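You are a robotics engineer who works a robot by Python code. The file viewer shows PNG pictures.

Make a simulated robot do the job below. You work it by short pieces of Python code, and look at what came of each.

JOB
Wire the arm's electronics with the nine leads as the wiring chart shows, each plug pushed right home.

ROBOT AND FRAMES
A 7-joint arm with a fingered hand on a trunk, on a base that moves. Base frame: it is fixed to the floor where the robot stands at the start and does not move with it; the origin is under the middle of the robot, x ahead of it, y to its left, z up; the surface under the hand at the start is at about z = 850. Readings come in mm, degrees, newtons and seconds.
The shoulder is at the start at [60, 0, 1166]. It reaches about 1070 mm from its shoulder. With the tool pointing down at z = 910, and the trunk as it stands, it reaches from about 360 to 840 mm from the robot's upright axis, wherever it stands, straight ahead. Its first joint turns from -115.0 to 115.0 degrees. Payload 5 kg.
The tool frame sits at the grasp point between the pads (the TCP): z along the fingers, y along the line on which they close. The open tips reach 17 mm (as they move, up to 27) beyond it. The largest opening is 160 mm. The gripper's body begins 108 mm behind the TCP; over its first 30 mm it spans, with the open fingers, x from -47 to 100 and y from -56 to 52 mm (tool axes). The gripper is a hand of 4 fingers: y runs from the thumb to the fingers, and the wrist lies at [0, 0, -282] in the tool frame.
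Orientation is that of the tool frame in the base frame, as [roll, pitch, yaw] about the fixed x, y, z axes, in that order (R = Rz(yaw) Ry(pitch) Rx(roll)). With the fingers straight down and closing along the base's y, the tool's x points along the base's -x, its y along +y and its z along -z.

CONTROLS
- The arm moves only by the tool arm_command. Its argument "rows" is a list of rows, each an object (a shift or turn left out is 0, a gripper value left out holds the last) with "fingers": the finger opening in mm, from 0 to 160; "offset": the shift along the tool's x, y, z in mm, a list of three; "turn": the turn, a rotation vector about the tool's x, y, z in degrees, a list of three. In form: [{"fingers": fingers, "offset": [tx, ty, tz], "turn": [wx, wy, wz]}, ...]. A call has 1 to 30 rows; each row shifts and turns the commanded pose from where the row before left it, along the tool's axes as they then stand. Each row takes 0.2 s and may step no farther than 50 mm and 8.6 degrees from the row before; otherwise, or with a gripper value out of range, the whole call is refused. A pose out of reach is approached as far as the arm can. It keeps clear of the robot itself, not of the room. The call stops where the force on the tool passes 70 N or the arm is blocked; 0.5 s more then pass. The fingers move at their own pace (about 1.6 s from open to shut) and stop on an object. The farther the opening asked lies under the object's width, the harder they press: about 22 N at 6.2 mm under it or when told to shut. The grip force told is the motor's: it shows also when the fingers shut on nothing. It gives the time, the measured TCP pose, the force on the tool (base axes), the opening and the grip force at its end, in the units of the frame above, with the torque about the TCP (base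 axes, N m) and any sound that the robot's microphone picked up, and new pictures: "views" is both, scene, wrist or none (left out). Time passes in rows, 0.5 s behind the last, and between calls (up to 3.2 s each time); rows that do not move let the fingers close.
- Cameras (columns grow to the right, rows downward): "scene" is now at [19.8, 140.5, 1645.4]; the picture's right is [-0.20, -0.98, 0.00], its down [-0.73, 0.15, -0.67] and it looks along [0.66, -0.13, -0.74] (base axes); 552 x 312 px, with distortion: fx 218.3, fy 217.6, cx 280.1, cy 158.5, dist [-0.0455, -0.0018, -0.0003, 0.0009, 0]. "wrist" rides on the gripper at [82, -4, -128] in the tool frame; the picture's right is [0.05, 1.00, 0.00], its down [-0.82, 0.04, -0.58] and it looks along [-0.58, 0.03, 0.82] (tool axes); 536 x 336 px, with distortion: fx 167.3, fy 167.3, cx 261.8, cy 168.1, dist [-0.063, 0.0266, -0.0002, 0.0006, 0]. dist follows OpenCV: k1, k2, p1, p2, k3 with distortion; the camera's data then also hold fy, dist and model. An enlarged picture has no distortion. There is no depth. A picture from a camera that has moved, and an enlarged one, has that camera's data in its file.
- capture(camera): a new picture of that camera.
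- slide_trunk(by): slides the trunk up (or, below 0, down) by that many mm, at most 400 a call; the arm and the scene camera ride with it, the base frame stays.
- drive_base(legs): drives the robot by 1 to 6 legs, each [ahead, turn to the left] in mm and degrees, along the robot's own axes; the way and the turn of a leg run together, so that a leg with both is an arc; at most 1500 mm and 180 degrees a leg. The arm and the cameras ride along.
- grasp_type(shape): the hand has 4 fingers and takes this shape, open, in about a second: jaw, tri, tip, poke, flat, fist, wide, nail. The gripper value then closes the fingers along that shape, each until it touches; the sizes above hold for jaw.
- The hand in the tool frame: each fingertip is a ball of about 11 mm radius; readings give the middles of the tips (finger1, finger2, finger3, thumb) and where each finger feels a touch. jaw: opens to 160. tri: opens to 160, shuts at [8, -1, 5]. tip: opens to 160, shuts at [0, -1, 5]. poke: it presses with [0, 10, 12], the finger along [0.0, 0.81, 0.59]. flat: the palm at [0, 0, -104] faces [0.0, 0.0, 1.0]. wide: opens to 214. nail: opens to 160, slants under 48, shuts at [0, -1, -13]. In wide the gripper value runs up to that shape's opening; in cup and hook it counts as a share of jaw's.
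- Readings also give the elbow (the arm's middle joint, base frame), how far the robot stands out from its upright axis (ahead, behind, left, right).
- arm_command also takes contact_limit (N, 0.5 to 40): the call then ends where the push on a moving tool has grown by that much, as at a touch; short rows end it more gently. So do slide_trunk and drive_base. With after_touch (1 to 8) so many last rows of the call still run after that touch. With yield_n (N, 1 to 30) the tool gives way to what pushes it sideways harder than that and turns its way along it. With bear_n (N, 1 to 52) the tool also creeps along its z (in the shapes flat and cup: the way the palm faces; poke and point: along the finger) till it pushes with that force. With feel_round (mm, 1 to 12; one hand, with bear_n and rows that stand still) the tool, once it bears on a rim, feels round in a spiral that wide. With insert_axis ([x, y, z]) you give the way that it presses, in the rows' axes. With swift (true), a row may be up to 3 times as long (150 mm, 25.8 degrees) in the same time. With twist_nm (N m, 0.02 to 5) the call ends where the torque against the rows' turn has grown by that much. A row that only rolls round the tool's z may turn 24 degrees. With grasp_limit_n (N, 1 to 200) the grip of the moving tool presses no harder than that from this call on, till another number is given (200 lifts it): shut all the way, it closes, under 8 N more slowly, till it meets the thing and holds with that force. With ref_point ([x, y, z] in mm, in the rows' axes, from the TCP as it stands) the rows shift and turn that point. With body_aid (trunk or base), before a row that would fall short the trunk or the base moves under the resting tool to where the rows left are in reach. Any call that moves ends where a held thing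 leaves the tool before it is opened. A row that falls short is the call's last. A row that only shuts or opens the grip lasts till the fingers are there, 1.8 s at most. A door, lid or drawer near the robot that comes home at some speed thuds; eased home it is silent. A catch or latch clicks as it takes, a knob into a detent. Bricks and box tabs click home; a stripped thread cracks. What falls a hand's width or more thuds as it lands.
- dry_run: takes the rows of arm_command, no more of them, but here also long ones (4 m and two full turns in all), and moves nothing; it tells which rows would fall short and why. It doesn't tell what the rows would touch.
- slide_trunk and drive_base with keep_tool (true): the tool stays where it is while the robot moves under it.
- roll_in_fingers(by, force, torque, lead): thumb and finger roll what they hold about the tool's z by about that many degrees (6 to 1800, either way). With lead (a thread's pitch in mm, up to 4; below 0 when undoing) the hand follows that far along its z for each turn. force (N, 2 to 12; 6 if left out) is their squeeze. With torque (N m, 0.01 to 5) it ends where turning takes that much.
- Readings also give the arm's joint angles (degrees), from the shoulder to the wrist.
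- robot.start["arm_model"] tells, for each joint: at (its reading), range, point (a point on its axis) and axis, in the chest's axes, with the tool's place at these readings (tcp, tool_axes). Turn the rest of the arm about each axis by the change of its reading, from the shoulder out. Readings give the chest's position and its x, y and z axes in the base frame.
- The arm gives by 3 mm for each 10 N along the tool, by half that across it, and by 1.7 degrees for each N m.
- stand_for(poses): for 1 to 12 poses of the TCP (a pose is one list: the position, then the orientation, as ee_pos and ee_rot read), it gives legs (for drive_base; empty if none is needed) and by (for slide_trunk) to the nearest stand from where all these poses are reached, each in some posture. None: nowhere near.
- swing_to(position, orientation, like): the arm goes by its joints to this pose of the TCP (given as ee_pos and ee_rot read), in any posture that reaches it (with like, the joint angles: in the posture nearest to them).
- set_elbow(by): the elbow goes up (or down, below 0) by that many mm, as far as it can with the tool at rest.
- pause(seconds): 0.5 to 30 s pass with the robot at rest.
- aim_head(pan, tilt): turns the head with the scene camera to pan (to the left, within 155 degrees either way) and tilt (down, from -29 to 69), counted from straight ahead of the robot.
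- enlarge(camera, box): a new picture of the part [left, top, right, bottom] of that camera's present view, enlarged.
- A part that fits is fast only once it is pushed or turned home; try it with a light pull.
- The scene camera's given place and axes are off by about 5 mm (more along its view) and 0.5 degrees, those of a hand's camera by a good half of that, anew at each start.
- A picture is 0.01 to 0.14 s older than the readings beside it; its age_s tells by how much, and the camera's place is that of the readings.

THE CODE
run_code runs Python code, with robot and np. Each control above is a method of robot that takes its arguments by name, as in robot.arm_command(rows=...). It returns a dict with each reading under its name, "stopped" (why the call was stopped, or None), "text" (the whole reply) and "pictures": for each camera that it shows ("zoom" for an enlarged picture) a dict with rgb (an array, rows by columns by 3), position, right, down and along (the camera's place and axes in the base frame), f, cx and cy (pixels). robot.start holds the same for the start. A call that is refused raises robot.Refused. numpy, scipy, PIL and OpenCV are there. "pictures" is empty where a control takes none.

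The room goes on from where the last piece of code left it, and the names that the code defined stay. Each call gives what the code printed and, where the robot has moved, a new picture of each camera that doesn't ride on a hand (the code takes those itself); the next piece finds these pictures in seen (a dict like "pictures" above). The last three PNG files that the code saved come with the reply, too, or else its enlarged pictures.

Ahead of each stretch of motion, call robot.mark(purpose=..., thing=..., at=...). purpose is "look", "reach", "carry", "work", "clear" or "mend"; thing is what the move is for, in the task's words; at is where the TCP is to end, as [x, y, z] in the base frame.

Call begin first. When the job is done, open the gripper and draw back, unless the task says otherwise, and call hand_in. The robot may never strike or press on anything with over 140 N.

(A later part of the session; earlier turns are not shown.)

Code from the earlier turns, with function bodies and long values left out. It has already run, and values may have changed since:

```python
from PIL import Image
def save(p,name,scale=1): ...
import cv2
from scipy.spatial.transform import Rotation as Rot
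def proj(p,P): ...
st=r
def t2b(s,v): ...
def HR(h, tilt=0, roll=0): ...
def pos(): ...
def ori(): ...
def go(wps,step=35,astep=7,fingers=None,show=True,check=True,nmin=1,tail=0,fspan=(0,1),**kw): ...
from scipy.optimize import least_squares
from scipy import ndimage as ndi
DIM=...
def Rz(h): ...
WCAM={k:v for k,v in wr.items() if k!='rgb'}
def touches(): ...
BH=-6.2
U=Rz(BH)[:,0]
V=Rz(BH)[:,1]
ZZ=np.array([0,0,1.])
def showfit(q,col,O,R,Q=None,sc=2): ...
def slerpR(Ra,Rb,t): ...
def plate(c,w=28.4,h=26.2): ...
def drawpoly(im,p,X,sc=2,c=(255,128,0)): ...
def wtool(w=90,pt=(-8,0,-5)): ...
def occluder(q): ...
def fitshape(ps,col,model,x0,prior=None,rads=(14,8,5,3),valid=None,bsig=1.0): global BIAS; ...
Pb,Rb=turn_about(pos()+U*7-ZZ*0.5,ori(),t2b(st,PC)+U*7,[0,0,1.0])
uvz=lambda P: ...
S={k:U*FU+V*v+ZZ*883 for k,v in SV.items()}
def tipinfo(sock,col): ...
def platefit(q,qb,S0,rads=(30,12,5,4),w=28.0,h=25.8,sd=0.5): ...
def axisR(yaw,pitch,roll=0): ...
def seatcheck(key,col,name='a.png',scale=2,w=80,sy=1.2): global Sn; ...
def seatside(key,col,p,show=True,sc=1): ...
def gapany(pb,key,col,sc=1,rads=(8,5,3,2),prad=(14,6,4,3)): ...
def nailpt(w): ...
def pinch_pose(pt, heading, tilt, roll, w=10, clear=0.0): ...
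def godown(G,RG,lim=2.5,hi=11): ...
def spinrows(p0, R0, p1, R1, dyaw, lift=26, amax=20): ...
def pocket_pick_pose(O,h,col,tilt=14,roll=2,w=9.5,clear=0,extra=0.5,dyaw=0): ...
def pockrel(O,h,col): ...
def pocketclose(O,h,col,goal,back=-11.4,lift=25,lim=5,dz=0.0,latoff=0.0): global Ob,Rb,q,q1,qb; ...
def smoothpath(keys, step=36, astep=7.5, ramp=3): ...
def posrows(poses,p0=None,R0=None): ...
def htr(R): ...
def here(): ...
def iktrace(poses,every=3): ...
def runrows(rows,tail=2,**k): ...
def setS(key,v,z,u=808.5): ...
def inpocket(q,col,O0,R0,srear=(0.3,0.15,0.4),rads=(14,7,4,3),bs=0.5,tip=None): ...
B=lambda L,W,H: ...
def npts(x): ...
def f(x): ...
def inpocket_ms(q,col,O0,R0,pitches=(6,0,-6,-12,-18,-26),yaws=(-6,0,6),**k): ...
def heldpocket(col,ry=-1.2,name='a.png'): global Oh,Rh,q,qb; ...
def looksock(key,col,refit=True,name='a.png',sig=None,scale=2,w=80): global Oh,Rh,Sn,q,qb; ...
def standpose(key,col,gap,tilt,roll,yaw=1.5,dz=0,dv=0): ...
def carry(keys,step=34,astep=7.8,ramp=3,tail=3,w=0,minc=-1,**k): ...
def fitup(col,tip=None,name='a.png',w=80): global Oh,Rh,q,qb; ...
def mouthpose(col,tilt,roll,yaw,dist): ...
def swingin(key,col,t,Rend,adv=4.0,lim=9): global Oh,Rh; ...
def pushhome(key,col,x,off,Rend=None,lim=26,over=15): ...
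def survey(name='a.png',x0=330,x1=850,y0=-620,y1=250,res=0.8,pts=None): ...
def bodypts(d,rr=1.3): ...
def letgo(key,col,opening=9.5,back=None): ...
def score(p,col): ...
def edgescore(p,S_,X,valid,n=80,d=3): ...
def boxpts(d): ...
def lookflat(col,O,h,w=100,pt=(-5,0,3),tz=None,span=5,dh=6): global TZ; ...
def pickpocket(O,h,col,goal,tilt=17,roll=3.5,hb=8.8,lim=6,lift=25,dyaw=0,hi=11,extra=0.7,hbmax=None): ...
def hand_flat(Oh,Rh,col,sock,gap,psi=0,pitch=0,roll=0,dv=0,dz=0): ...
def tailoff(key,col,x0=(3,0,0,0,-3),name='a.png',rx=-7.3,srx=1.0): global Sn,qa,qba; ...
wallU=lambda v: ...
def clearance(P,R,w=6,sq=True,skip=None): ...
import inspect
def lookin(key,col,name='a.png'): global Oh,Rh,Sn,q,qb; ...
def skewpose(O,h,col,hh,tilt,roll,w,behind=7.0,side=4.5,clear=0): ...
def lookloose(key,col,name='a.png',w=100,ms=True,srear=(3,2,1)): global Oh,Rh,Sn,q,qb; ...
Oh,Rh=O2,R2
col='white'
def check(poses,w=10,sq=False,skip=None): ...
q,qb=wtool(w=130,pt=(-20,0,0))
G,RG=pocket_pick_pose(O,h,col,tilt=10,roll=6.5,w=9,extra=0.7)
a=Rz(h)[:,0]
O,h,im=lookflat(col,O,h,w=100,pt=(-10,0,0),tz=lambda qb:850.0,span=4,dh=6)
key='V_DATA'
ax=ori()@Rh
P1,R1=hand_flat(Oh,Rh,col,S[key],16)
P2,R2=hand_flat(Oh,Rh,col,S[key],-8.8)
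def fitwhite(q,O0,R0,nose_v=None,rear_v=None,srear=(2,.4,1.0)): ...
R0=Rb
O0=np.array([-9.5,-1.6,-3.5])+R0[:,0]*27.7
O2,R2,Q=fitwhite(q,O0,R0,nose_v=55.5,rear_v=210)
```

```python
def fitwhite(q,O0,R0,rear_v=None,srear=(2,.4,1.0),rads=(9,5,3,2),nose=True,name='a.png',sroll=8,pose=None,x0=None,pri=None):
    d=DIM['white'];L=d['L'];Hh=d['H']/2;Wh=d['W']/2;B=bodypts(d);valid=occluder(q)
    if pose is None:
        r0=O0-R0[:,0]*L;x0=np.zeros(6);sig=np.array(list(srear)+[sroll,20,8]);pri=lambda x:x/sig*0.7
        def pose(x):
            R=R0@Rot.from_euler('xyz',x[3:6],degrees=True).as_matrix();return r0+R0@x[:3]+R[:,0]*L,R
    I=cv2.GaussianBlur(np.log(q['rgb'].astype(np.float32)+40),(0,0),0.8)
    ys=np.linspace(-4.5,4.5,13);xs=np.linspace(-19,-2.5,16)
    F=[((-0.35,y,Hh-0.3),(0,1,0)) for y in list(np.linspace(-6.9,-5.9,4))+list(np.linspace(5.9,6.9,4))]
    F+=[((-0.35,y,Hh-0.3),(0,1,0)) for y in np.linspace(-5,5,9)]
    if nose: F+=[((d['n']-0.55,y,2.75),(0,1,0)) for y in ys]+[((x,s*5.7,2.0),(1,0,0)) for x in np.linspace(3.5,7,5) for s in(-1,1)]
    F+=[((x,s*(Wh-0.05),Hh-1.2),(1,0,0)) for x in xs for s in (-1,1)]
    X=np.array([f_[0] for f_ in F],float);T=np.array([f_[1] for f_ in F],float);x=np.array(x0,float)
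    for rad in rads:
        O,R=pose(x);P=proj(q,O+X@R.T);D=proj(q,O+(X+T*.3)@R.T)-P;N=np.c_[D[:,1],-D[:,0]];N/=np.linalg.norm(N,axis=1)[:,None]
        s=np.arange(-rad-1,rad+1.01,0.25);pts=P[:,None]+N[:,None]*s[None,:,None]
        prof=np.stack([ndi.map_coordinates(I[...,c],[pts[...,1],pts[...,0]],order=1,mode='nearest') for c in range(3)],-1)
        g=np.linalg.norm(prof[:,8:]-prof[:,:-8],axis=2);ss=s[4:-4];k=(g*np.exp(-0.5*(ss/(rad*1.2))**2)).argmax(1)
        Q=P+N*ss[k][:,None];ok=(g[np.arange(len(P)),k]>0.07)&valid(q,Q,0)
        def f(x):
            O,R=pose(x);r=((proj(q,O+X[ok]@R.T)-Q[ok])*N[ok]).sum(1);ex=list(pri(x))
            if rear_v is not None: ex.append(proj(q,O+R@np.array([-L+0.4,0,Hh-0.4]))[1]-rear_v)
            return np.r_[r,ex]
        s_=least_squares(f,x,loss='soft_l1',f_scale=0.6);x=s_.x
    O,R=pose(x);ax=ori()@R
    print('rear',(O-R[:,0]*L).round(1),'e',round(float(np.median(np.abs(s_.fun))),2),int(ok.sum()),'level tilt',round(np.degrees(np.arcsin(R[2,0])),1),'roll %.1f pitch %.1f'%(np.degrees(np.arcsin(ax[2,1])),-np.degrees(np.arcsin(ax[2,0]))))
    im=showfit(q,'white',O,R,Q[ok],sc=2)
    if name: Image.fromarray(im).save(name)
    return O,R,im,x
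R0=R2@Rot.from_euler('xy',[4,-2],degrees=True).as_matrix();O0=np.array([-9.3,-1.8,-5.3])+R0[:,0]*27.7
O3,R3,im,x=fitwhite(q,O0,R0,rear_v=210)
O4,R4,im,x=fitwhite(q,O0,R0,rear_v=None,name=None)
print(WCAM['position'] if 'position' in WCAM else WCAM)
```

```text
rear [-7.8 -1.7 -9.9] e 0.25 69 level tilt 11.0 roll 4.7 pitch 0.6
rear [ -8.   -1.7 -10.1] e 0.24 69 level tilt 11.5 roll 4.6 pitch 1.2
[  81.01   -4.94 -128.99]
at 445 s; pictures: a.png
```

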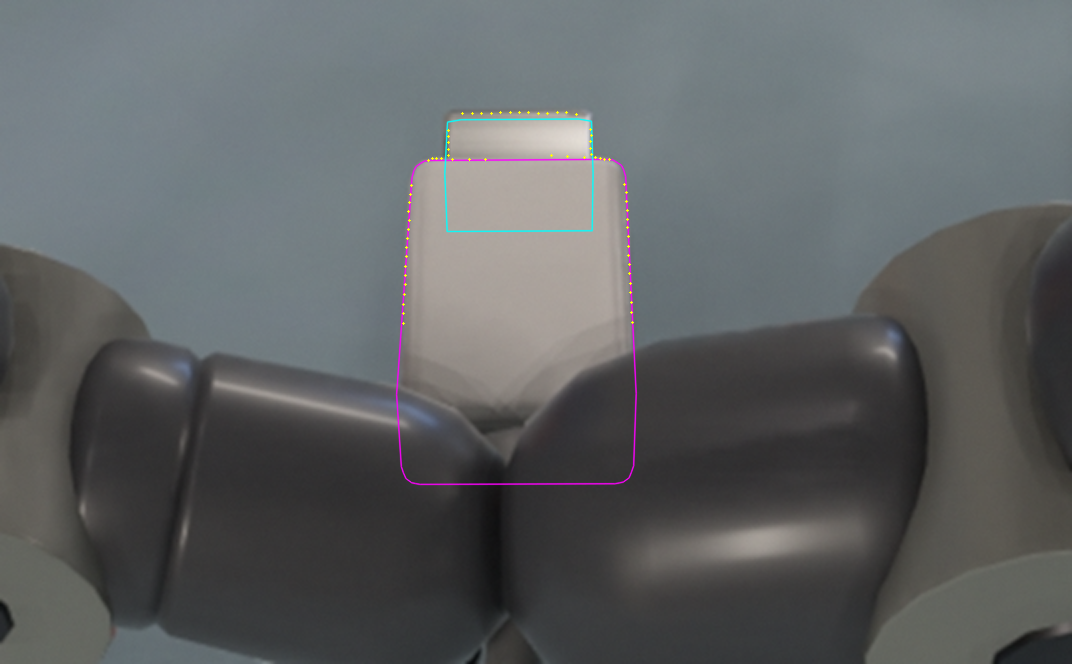

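```python
src=inspect.getsource(fitwhite)
src=src.replace("x=np.array(x0,float)","x=np.r_[np.array(x0,float),0.];Wd=np.array([(0,np.sign(p_[1]),0) if t_[0] else (0,0,0) for p_,t_ in F],float)")
src=src.replace("P=proj(q,O+X@R.T);D=proj(q,O+(X+T*.3)@R.T)-P","P=proj(q,O+(X+Wd*x[-1])@R.T);D=proj(q,O+(X+Wd*x[-1]+T*.3)@R.T)-P")
src=src.replace("proj(q,O+X[ok]@R.T)-Q[ok])*N[ok]).sum(1);ex=list(pri(x))","proj(q,O+(X+Wd*x[-1])[ok]@R.T)-Q[ok])*N[ok]).sum(1);ex=list(pri(x[:-1]))+[x[-1]/0.5]")
src=src.replace("if t_[0] else","if t_[0] and p_[0]<0 else").replace("srear=(2,.4,1.0)","srear=(2,.4,0.15)").replace("int(ok.sum()),","int(ok.sum()),'dw',round(x[-1],2),")
exec(src);FW_SRC=src
O0=np.array([-9.3,-1.8,-4.7])+R0[:,0]*27.7
O3,R3,im,x=fitwhite(q,O0,R0,rear_v=210)
O4,R4,im,x=fitwhite(q,O0,R0,rear_v=None,name=None)
Oh,Rh=O3,R3
for ps,pi in ((0,0),(2,-4)):
    P1,R1=hand_flat(Oh,Rh,col,S[key],16,psi=ps,pitch=pi);print(P1,np.round(htr(R1),1),clearance(P1,R1,w=0,sq='now'))
    P2,R2_=hand_flat(Oh,Rh,col,S[key],-8.8,psi=ps,pitch=pi);print(clearance(P2,R2_,w=0,sq='now'))
```

```text
rear [-12.5  -1.6  -4.5] e 0.25 69 dw 0.36 level tilt 9.9 roll 4.6 pitch -0.4
rear [-12.8  -1.6  -4.5] e 0.21 69 dw 0.37 level tilt 10.4 roll 4.5 pitch 0.0
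[ 732.51 -132.72  876.94] [-8.1  9.9  1.6] {}
{'F-:box': -3.6, 'F-n:box': -4.1}
[ 732.86 -134.42  873.61] [-6.  13.9  1.7] {}
{'F-:box': 0.6, 'F-n:box': 0.3}
at 445 s; pictures: a.png
```

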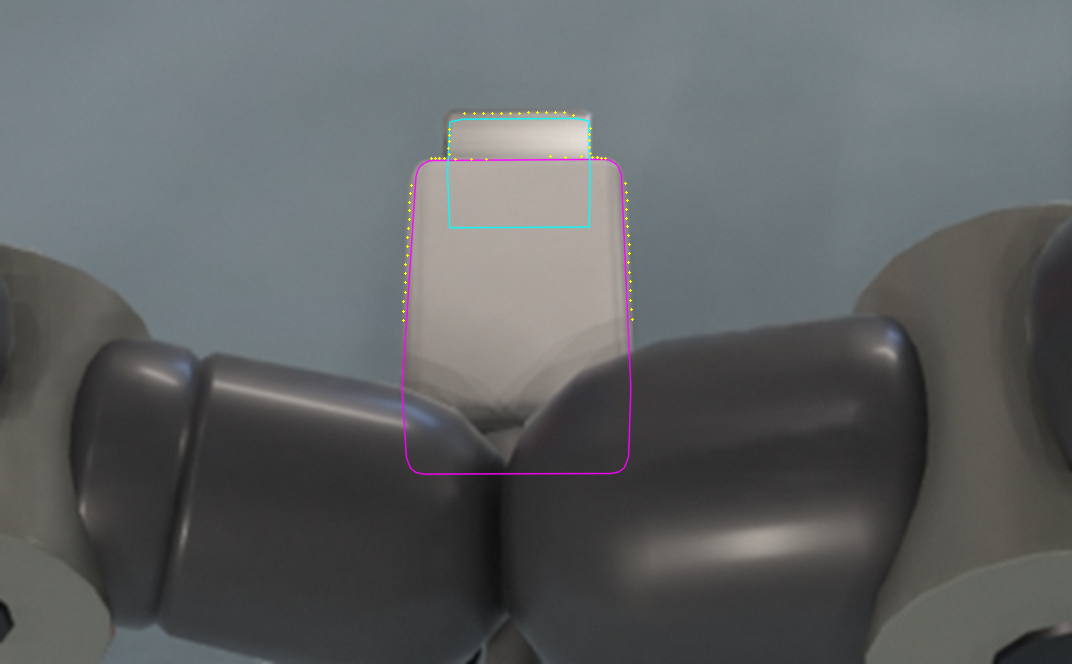

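```python
src=FW_SRC.replace("if rear_v is not None: ex.append(proj(q,O+R@np.array([-L+0.4,0,Hh-0.4]))[1]-rear_v)","if rear_v is not None: ex+=[proj(q,O+R@np.array([-L+0.4,0,Hh-0.4]))[1]-rear_v]*12")
exec(src);FW_SRC=src
O3,R3,im,x=fitwhite(q,O0,R0,rear_v=210,name=None);Oh,Rh=O3,R3
P1,R1=hand_flat(Oh,Rh,col,S[key],18,psi=1.5,pitch=-2,roll=0.8,dz=1.5);H1=htr(R1);print(P1,np.round(H1,1))
p0=pos()
keys=[(p0+np.array([12,-35,14]),-66,10,6),(P1-U*50+ZZ*10,-14,10,3),(P1,*H1)]
r=carry(keys,step=26,astep=7)
q,qb=wtool(w=90,pt=tuple(Oh-Rh[:,0]*1.5));save(q,'b.png',2)
Sn,n,e=platefit(q,qb,S[key]);print(uvz(Sn),n,e)
```

```text
rear [-9.7 -1.6 -4.7] e 0.2 59 dw 0.29 level tilt 5.9 roll 6.6 pitch -4.4
[ 732.9  -134.26  877.76] [-6.4  7.9  0.4]
15 every row is in reach {}
| t=449.0 ee_pos=[733.3, -132.5, 876.2] ee_rot=[179.5, 8.1, 173.5] contact_force=[-0.7, 0.0, 0.5] moment=[-0.01, 0.04, 0.03] gripper_width=0.0 finger_force=2.7 fingertips=[[30.3, 111.7, -4.4], [-0.4, 7.9, -11.8], [-29.6, 111.7, -4.2], [-0.3, -11.6, -13.3]] joint angles=[58.2, 59.4, 60.4, 104.8, -84.4, 59.1, -65.6]
    {'mean force': [-0.02, -0.13, -0.38], 'touch': [None, [-3.7, 0.6, -5.2], None, [-5.3, -2.5, -4.8]], "joints allow a turn about the tool's z of": [350.0, -100.0]}
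[806.  -55.5 885.3] 61 0.08085511319677713
at 449 s; pictures: scene, b.png
```

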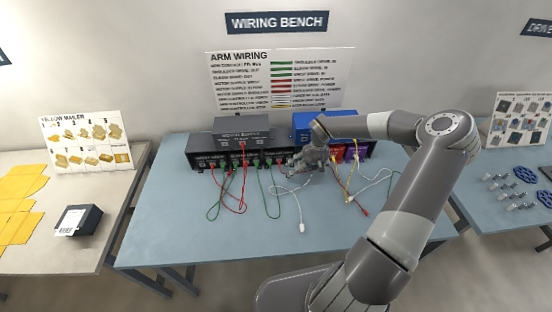

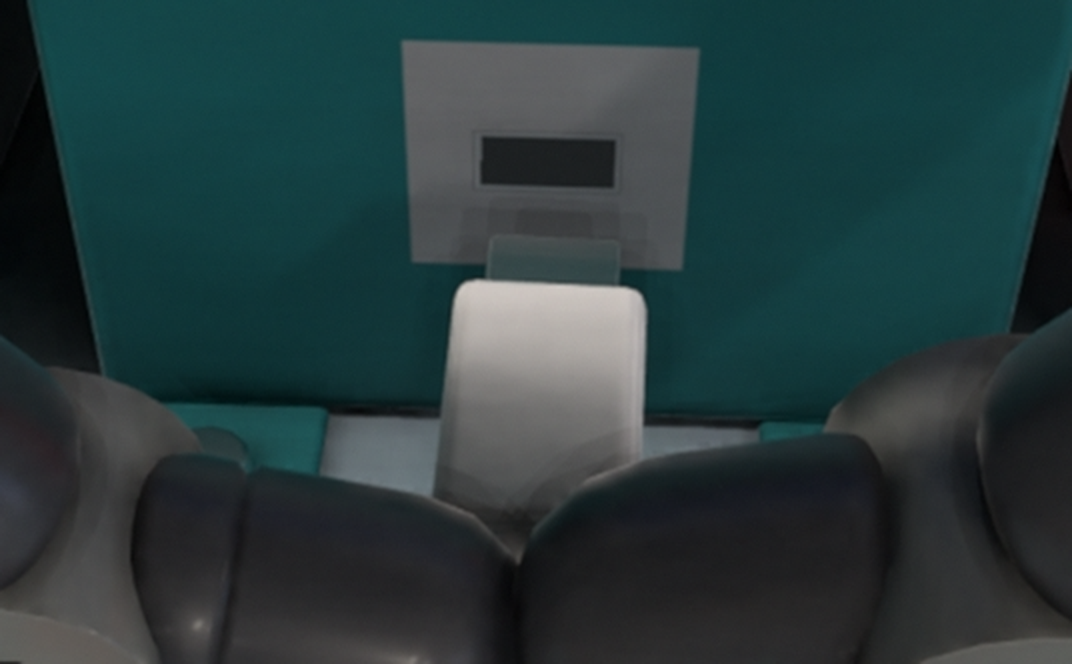

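```python
S[key]=Sn.copy()
def lookwhite(key,rear_v=None,w=90,refit=True,**k):
    global Oh,Rh,Sn,q,qb
    q,qb=wtool(w=w,pt=tuple(Oh-Rh[:,0]*1.5));save(q,'b.png',2)
    if refit: Oh,Rh,im,x=fitwhite(q,Oh,Rh,rear_v=rear_v,name=None,**k)
    else: im=showfit(q,'white',Oh,Rh,None,sc=2)
    S2,n,e=platefit(q,qb,Sn)
    if n>12 and np.linalg.norm(S2-Sn)<9: Sn=S2
    else: print('plate fit failed')
    print(uvz(Sn),n,round(e,2));t=tipinfo(Sn,'white');drawpoly(im,qb,plate(Sn,28,25.8),sc=2);Image.fromarray(im).save('a.png');return t
t=lookwhite(key,srear=(.4,.4,.15),rads=(12,7,3,2))
```

```text
rear [-12.1  -2.1  -4.6] e 0.22 71 dw 0.42 level tilt 5.9 roll 0.9 pitch -2.3
[805.9 -55.5 885.3] 61 0.05
tip u,v,z [-14.4  -1.1  -0.8] yaw,pitch,roll [-1.3 -2.3  0.9] F [-0.7 -0.1  0.5]
at 449 s; pictures: b.png, a.png
```

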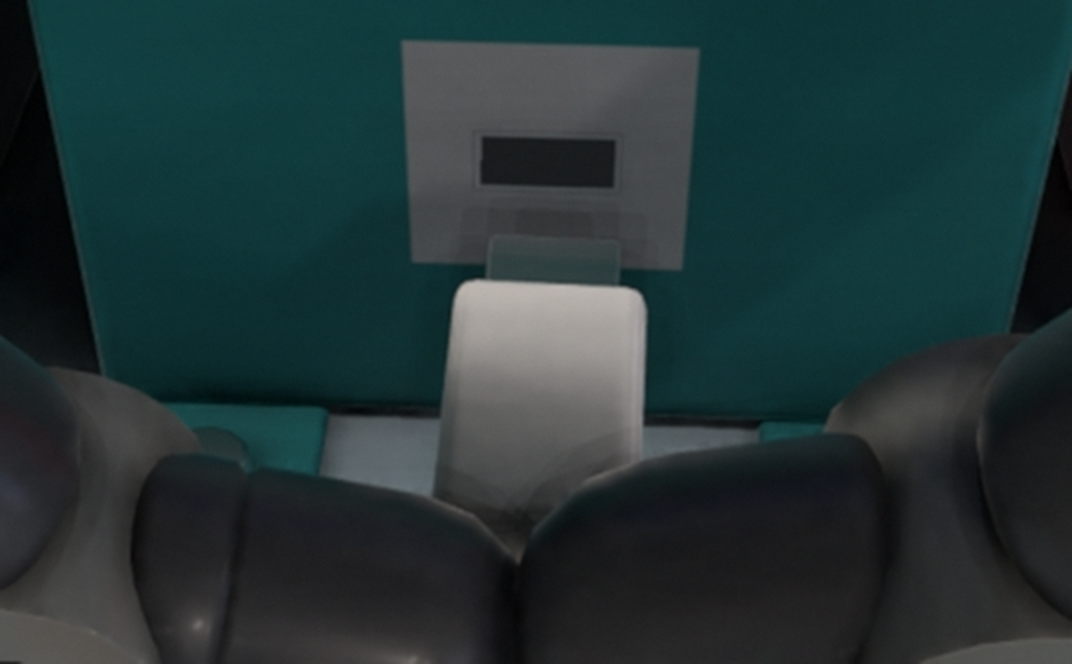

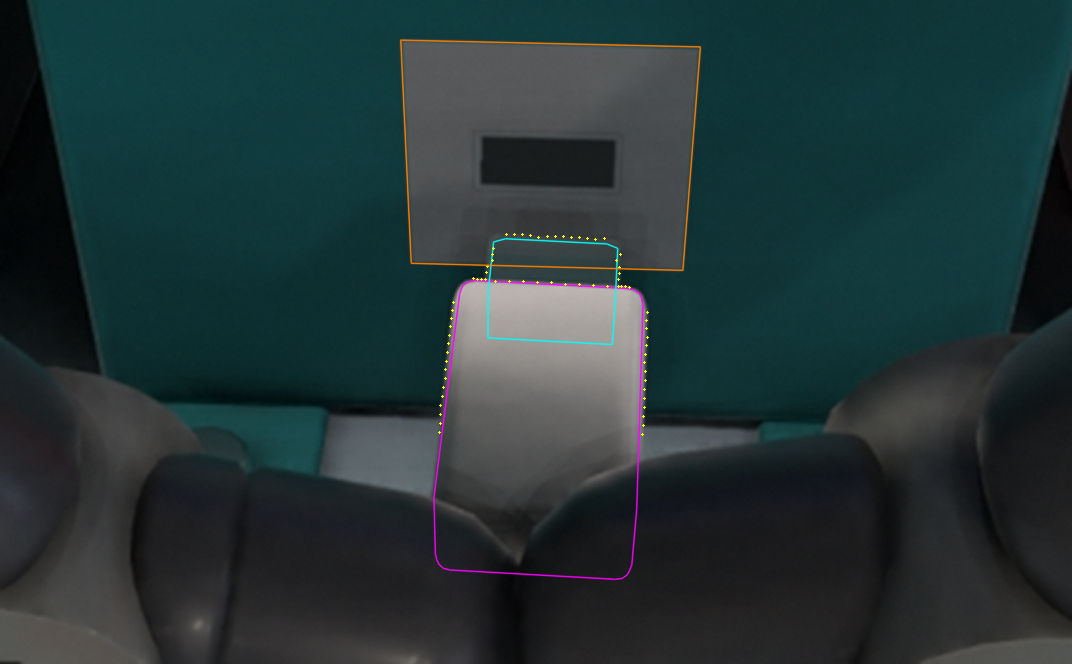

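```python
O5,R5,im,x=fitwhite(q,Oh,Rh,rear_v=256,srear=(2,.4,.15),name=None)
Oh,Rh=(O5+Oh)/2,slerpR(R5,Rh,0.5);t=tipinfo(Sn,col)
P1,R1=hand_flat(Oh,Rh,col,Sn,4.0,psi=0.3,pitch=-4.0,roll=0.8);print(P1,np.round(htr(R1),1),clearance(P1,R1,w=0,sq='now'))
r=go([(P1,R1)],step=2.5,astep=1.5,tail=2,contact_limit=4)
t=lookwhite(key,refit=False)
```

```text
rear [-11.1  -2.2  -4.8] e 0.33 70 dw 0.38 level tilt 4.4 roll 1.3 pitch -3.7
tip u,v,z [-14.9  -1.1  -0.3] yaw,pitch,roll [-1.2 -3.   1.1] F [-0.7 -0.1  0.5]
[ 744.51 -134.96  876.35] [-4.9  9.2  0.2] {}
| t=450.7 ee_pos=[743.8, -134.7, 875.9] ee_rot=[179.6, 9.0, 175.0] contact_force=[-0.1, 0.2, 0.1] moment=[0.01, 0.02, 0.04] gripper_width=0.0 finger_force=3.5 fingertips=[[30.1, 110.6, -5.4], [-0.4, 7.9, -11.8], [-29.8, 109.5, -3.9], [-0.3, -11.6, -13.3]] joint angles=[57.9, 60.3, 60.9, 103.4, -85.2, 59.4, -67.5]
    {'mean force': [-0.45, 0.2, 0.14], 'touch': [None, [-3.9, 0.9, -5.3], None, [-4.7, -3.2, -4.5]], "joints allow a turn about the tool's z of": [350.0, -100.0]}
[805.5 -56.1 883.7] 61 0.08
tip u,v,z [-3.9 -0.6  0.9] yaw,pitch,roll [ 0.2 -4.   1. ] F [-0.1  0.2  0.1]
at 451 s; pictures: scene, b.png, a.png
```

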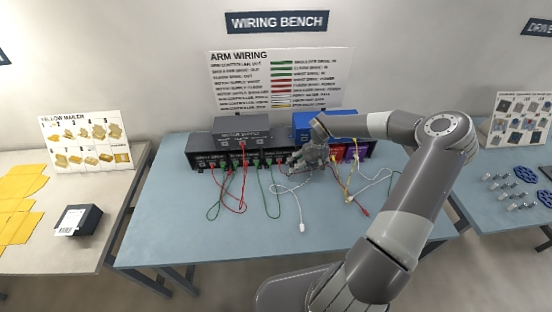

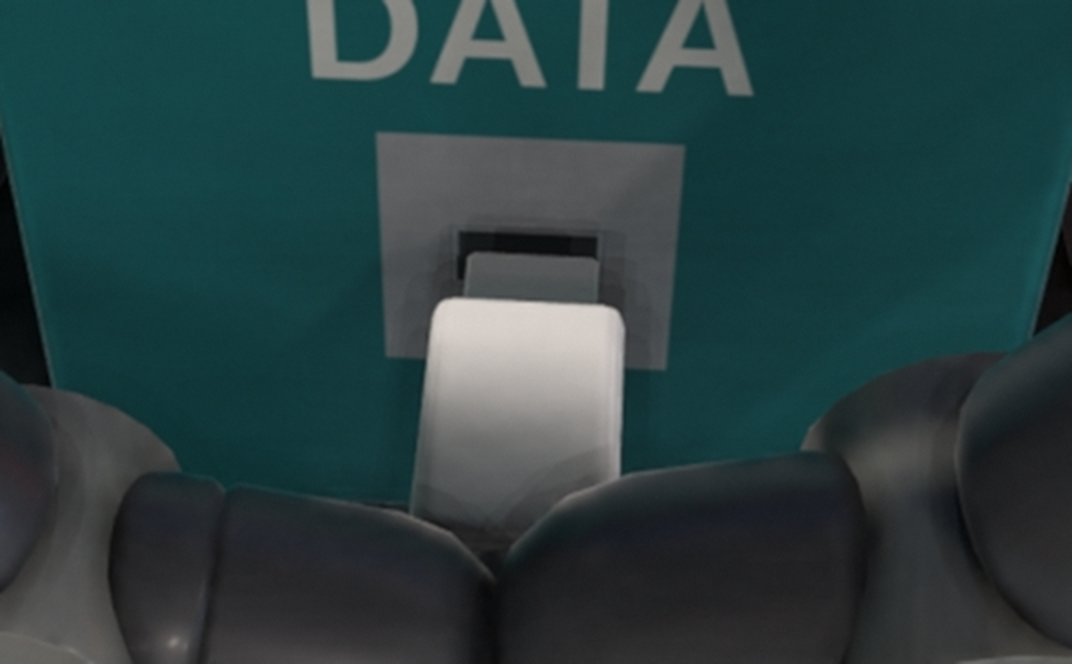

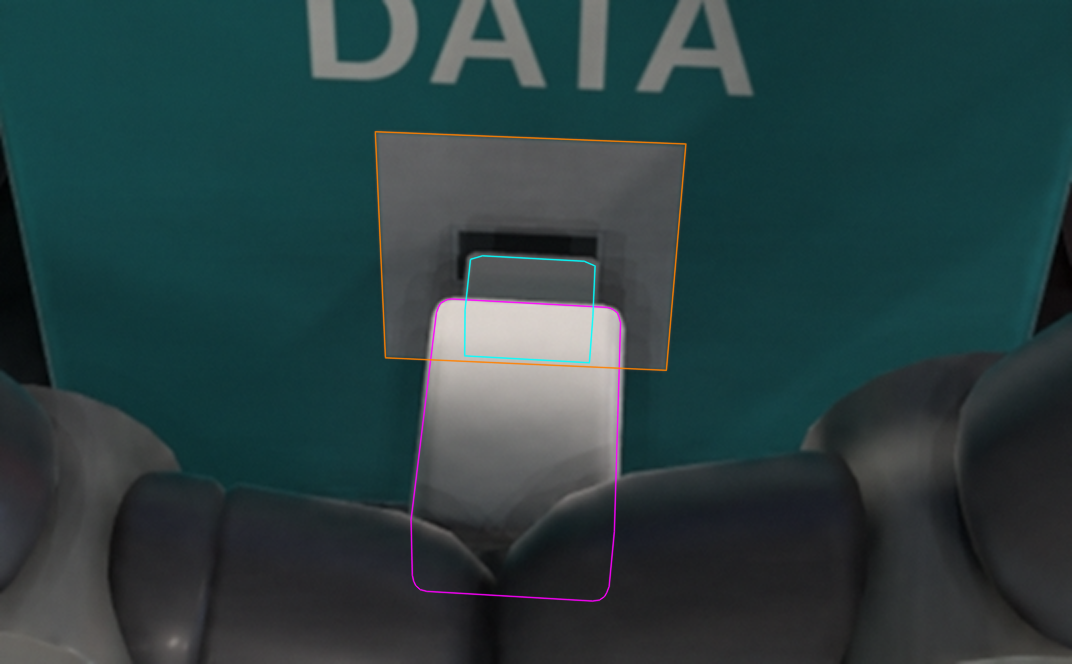

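```python
robot.mark(purpose='work',thing='push white plug home in VISION UNIT DATA',at=[float(v) for v in Sn-U*35-ZZ*5])
p0=pos()
r=go([(p0+U*1.5+V*0.5-ZZ*0.4,None),(p0+U*9+V*0.5-ZZ*0.1,None)],step=1.3,tail=2,contact_limit=5,check=False)
t=lookwhite(key,srear=(1,.4,.15))
```

```text
| t=453.2 ee_pos=[751.4, -135.7, 875.6] ee_rot=[179.6, 9.0, 175.0] contact_force=[-2.1, 0.6, -0.8] moment=[-0.03, 0.01, -0.02] gripper_width=0.0 finger_force=4.8 fingertips=[[30.4, 101.5, 0.3], [-0.5, 8.2, -11.0], [-30.4, 101.8, 0.8], [0.1, -13.0, -14.6]] joint angles=[57.0, 60.7, 60.5, 102.1, -84.9, 59.6, -68.1]
    {'stopped': "stopped in row 10: the force on the tool changed by as much as was asked; the commanded pose now lies on the row's line, as far along as the tool got", 'touch': [None, [-3.4, 1.0, -3.7], None, [-6.4, -5.2, -5.0]], "joints allow a turn about the tool's z of": [350.0, -100.0], 'stopped in row 10': "the force on the tool changed by as much as was asked; the commanded pose now lies on the row's line, as far along as the tool got"}
rear [-10.2  -2.3  -4.8] e 0.24 69 dw 0.39 level tilt 1.8 roll 2.5 pitch -7.3
[805.4 -55.8 884.9] 61 0.05
tip u,v,z [0.9 0.9 2. ] yaw,pitch,roll [ 1.2 -7.3  2.5] F [-2.2  0.4 -0.8]
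at 453 s; pictures: scene, b.png, a.png
```

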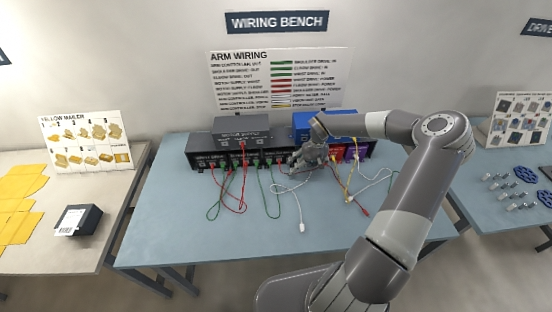

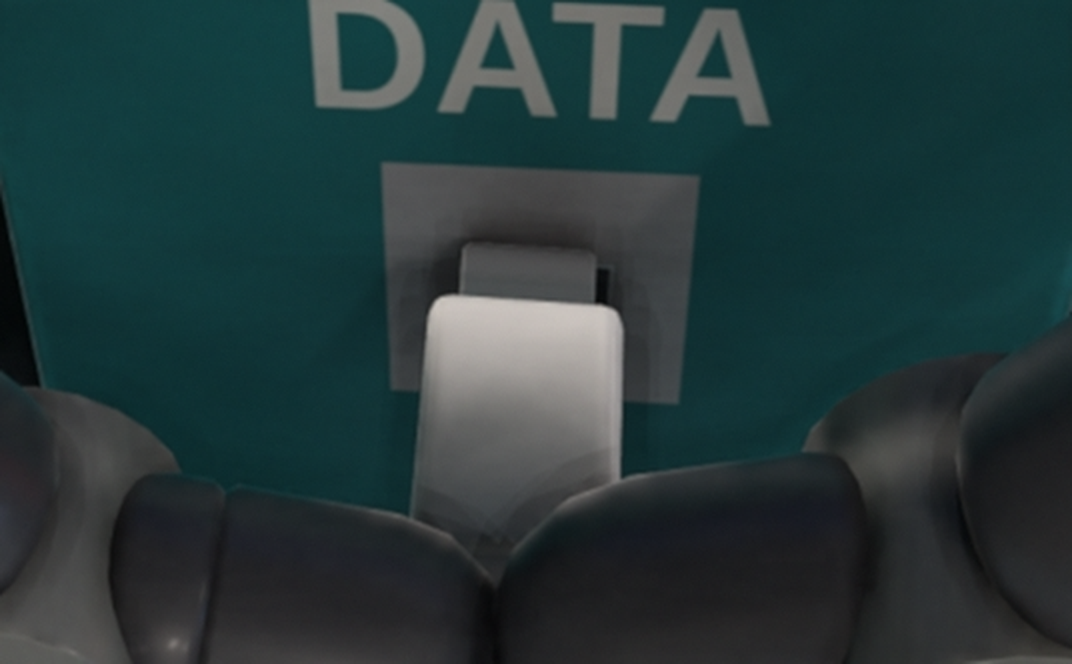

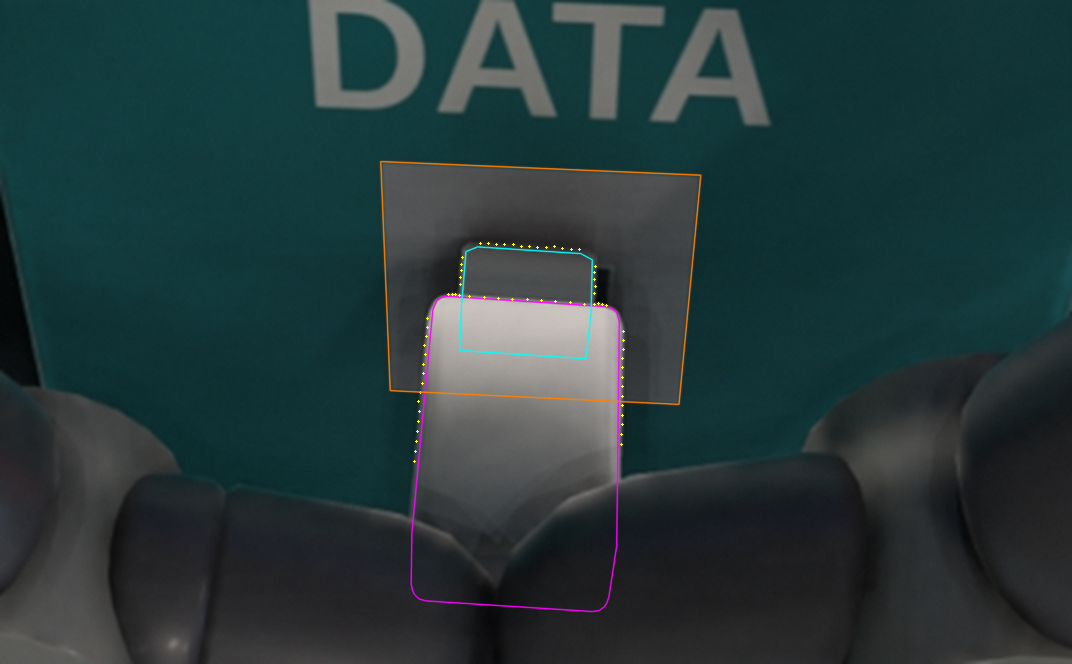

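```python
p0=pos()
r=go([(p0-U*1.8-ZZ*0.3,None),(p0-U*1.6-V*0.8-ZZ*2.5,None)],step=1.3,tail=2,check=False)
t=lookwhite(key,srear=(1,.4,.15))
```

```text
| t=454.7 ee_pos=[748.5, -135.8, 872.8] ee_rot=[179.6, 9.0, 175.0] contact_force=[0.3, 0.1, 0.3] moment=[0.01, 0.02, 0.01] gripper_width=0.0 finger_force=3.0 fingertips=[[30.2, 110.9, -4.7], [-0.6, 7.9, -12.3], [-29.6, 110.2, -4.0], [0.1, -13.0, -14.6]] joint angles=[57.3, 60.7, 60.3, 102.4, -85.0, 59.2, -67.8]
    {'mean force': [0.01, -0.15, -0.34], 'touch': [None, [-4.0, 1.4, -4.8], None, [-5.2, -3.5, -5.5]], "joints allow a turn about the tool's z of": [350.0, -100.0]}
rear [-10.5  -2.   -4.9] e 0.23 70 dw 0.39 level tilt 0.1 roll 3.7 pitch -9.0
[806.6 -55.7 884.8] 61 0.08
tip u,v,z [-0.6  0.1  1. ] yaw,pitch,roll [ 2.  -9.   3.7] F [0.3 0.1 0.3]
at 455 s; pictures: scene, b.png, a.png
```

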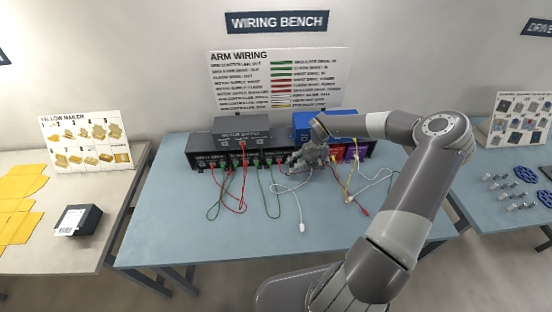

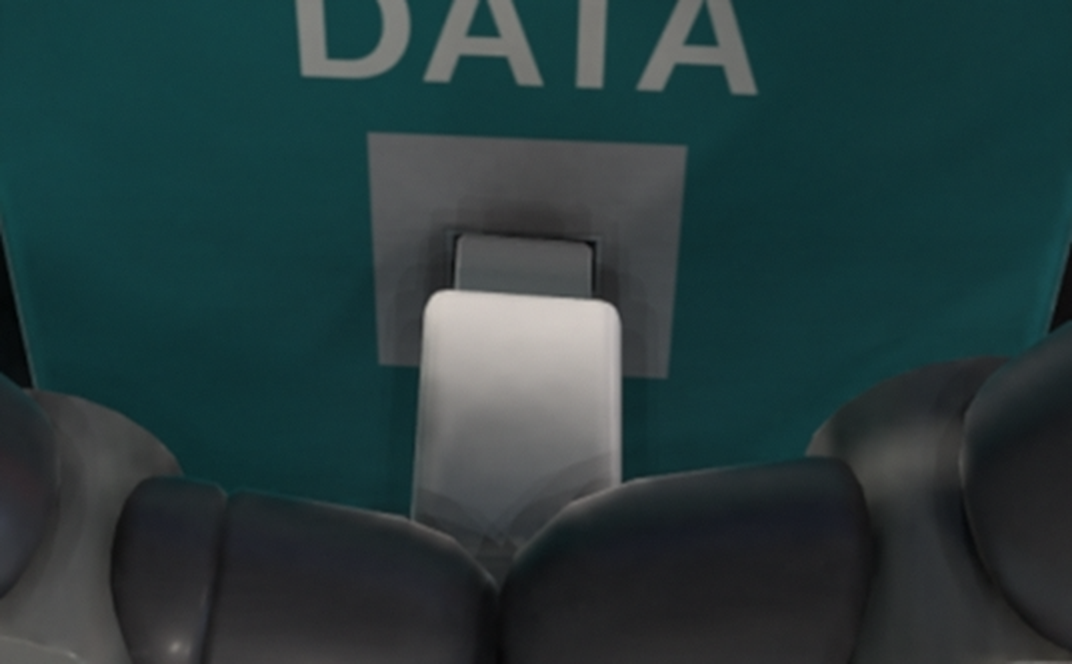

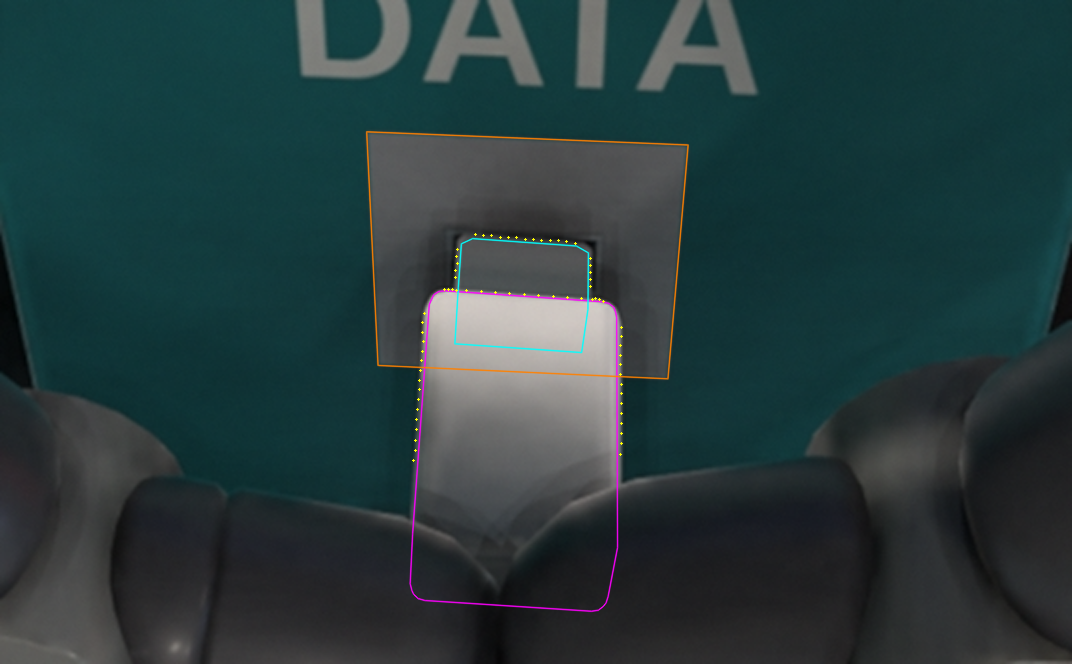

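```python
tipt=Oh+Rh[:,0]*8.3;c=t2b(st,tipt);h0,t0,r0=htr(ori())
Ra=HR(h0-0.5,t0-4,r0-1.2);ca=c+U*1.2-ZZ*1.6;cb=c+U*5.0-ZZ*1.5
print(clearance(cb-Ra@tipt,Ra,w=0,sq='now'))
r=go([(ca-Ra@tipt,Ra),(cb-Ra@tipt,Ra)],step=1.2,astep=1.2,tail=2,contact_limit=4,check=False)
t=lookwhite(key,srear=(1,.4,.15),nose=False)
```

```text
{'F-:box': 4.6, 'F-n:box': 5.3, 'palm:box': 5.9}
| t=457.5 ee_pos=[752.5, -136.9, 874.1] ee_rot=[-179.2, 4.9, 174.9] contact_force=[-1.5, 1.0, -0.6] moment=[0.0, 0.0, -0.02] gripper_width=0.0 finger_force=5.0 fingertips=[[29.7, 100.4, 2.1], [0.6, 8.2, -11.3], [-30.1, 100.9, 2.3], [0.1, -13.0, -14.6]] joint angles=[53.8, 61.1, 58.9, 97.8, -82.5, 65.0, -72.7]
    {'stopped': "stopped in row 10: the force on the tool changed by as much as was asked; the commanded pose now lies on the row's line, as far along as the tool got", 'mean force': [-3.66, 0.18, -0.82], 'touch': [None, [-4.4, 0.1, -4.0], None, [-6.5, -4.6, -3.7]], "joints allow a turn about the tool's z of": [350.0, -100.0], 'stopped in row 10': "the force on the tool changed by as much as was asked; the commanded pose now lies on the row's line, as far along as the tool got"}
rear [-9.9 -2.1 -4.9] e 0.06 46 dw 0.36 level tilt 1.5 roll 1.4 pitch -3.4
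[805.4 -55.8 884.4] 61 0.07
tip u,v,z [ 2.7  0.2 -1.8] yaw,pitch,roll [ 1.8 -3.4  1.4] F [-1.6  0.8 -0.6]
at 458 s; pictures: scene, b.png, a.png
```

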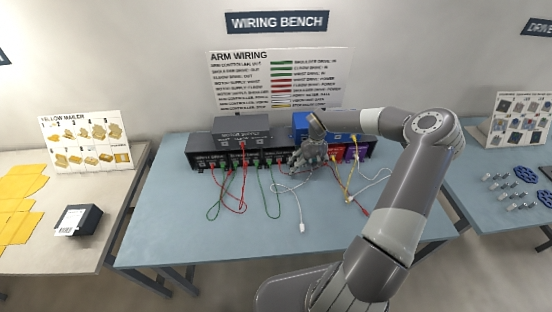

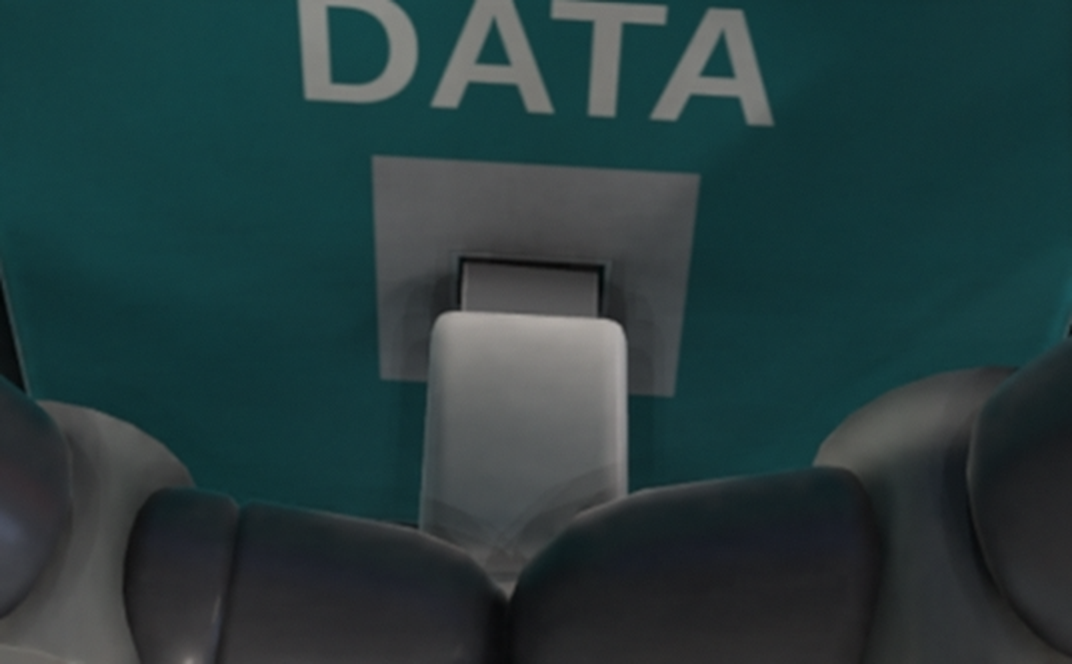

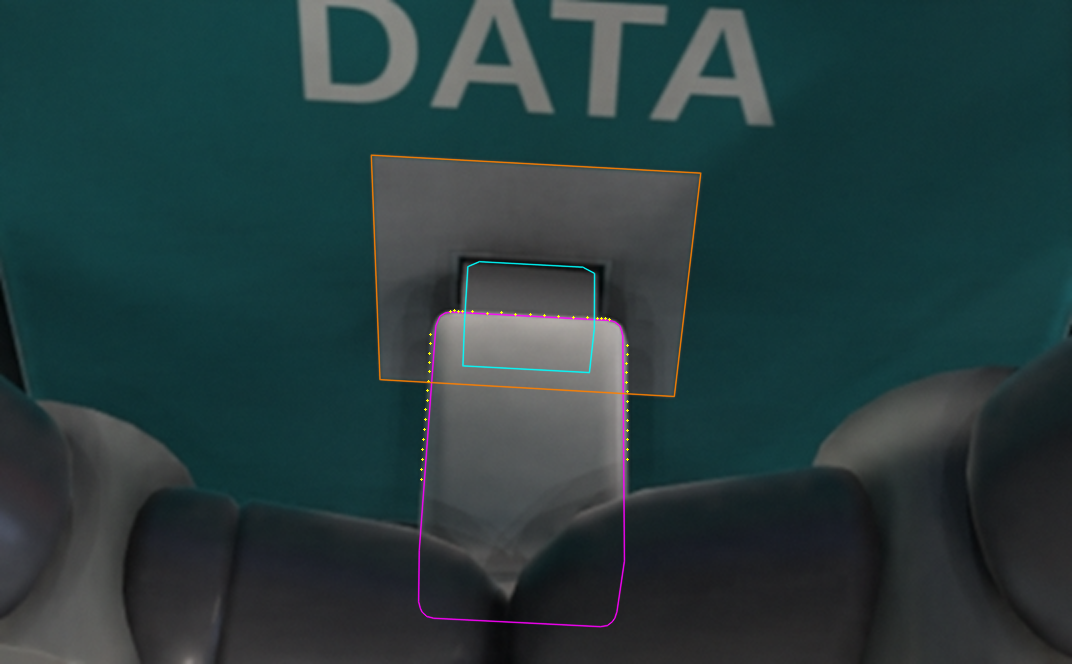

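```python
rt=np.array([-8.,-2.,-4.7]);c=t2b(st,rt);o=uvz(c-Sn);print(o)
Rb_=HR(BH+2.5,8,-0.5);c1=c-V*o[1]*0.9+ZZ*(-o[2]-0.3)+U*3.2
r=go([(c1-Rb_@rt,Rb_)],step=1.0,astep=0.8,tail=2,contact_limit=7,check=False)
Rh=ori().T@axisR(0,-1,0);Oh=np.array([-9.,-2,-4.8])+Rh[:,0]*27.7
t=lookwhite(key,srear=(1,.4,.15),nose=False);print(uvz(t2b(st,rt)-Sn))
```

```text
[-35.6  -1.   -4.4]
| t=459.6 ee_pos=[753.3, -135.6, 879.7] ee_rot=[-179.2, 7.8, 176.3] contact_force=[-4.3, -0.4, -2.3] moment=[0.03, 0.02, -0.03] gripper_width=0.0 finger_force=5.1 fingertips=[[29.5, 101.2, 2.3], [0.6, 8.2, -11.3], [-29.5, 102.4, 1.6], [0.1, -13.0, -14.6]] joint angles=[55.4, 60.2, 59.5, 100.4, -83.8, 61.3, -70.7]
    {'mean force': [-5.36, 0.13, -1.55], 'touch': [None, [-3.6, 0.4, -4.3], None, [-5.0, -4.2, -4.2]], "joints allow a turn about the tool's z of": [350.0, -100.0]}
rear [-8.9 -2.5 -4.8] e 0.06 44 dw 0.33 level tilt 8.3 roll 0.9 pitch 0.4
[805.3 -55.5 884.7] 61 0.04
tip u,v,z [ 2.6  0.3 -0.8] yaw,pitch,roll [2.  0.4 0.9] F [-4.2 -0.9 -2.3]
[-34.7  -0.5  -0.7]
at 460 s; pictures: scene, b.png, a.png
```

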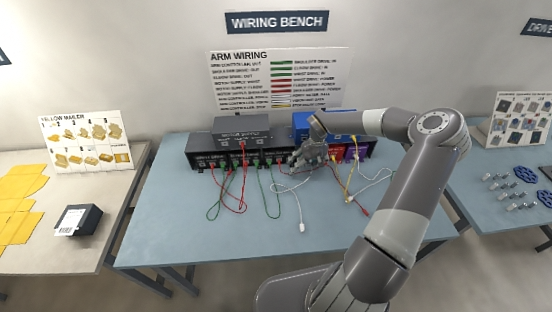

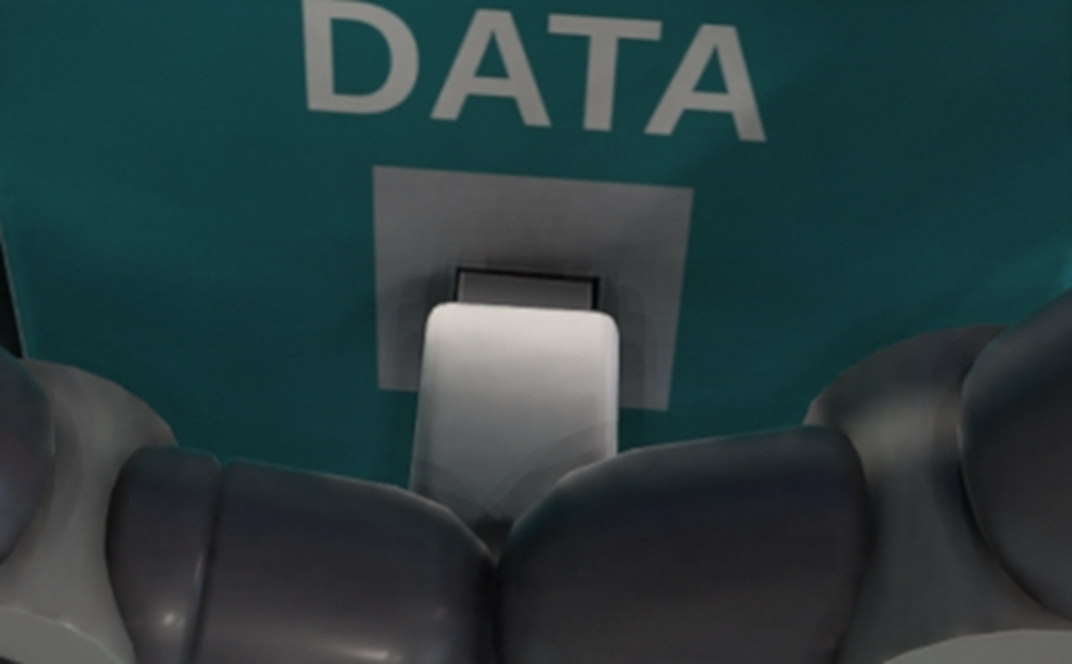

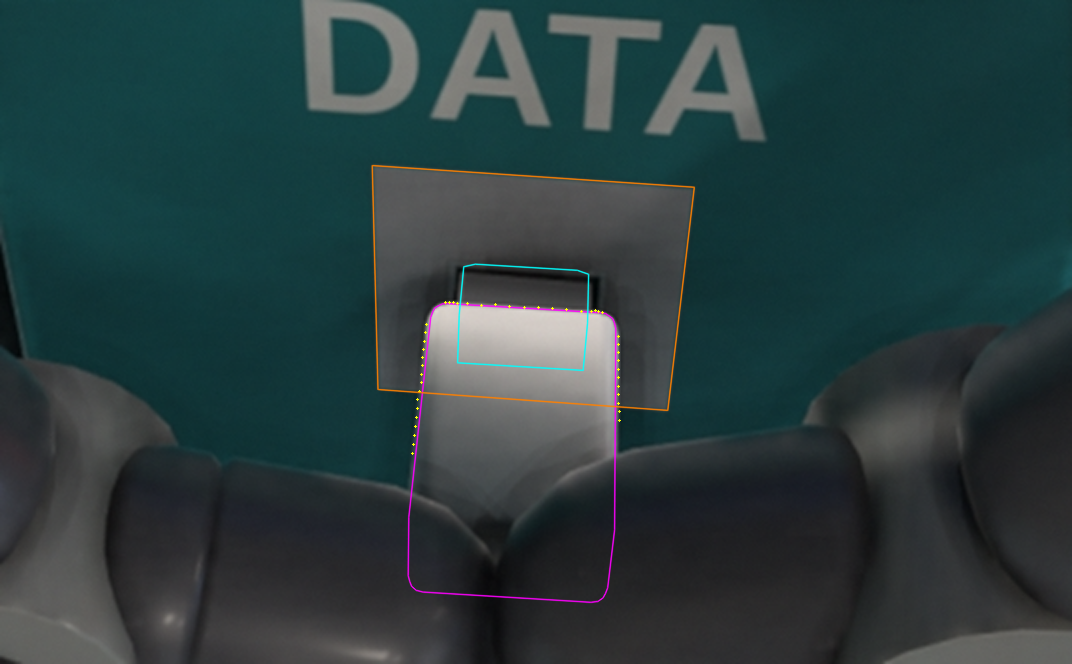

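```python
c=t2b(st,rt);Re=HR(BH+3.5,11.5,0);c1=c+V*0.8+U*2.5
print(clearance(Sn-U*27.5-Re@rt,Re,w=0,sq='now'))
r=go([(c1-Re@rt,Re),(c1+U*19+V*0.5-Re@rt,Re)],step=1.4,astep=1.0,contact_limit=18,check=False)
seatcheck(key,col,w=90,name='b.png');print([None if t is None else uvz(t-Sn) for t in touches()])
```

```text
{'F-:box': 3.1, 'F-n:box': 3.7}
| t=463.1 ee_pos=[760.8, -136.3, 878.0] ee_rot=[179.9, 11.4, 176.9] contact_force=[-6.6, 0.1, 1.6] moment=[-0.01, -0.09, -0.08] gripper_width=0.0 finger_force=4.7 fingertips=[[29.5, 101.2, 2.3], [-0.6, 8.3, -11.9], [-30.1, 100.8, 1.6], [0.1, -13.0, -14.6]] joint angles=[56.8, 60.1, 59.8, 102.3, -85.1, 56.5, -68.1]
    {'stopped': "stopped in row 15: the force on the tool changed by as much as was asked; the commanded pose now lies on the row's line, as far along as the tool got", 'touch': [None, [-2.5, 0.3, -4.2], None, [-8.8, -6.9, -6.1]], "joints allow a turn about the tool's z of": [350.0, -100.0], 'heard': 'snap', 'stopped in row 15': "the force on the tool changed by as much as was asked; the commanded pose now lies on the row's line, as far along as the tool got"}
socket [805.9 -56.7 884.7] 58 0.06
seat: gap 1.0 yaw -0.7 pitch 0.0 dv -0.0 roll -0.3 e 0.35 52
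[None, array([-33.4,   2.5,  -2.6]), None, array([-27.2,  -4.4,   0.5])]
at 463 s; pictures: scene, b.png
```

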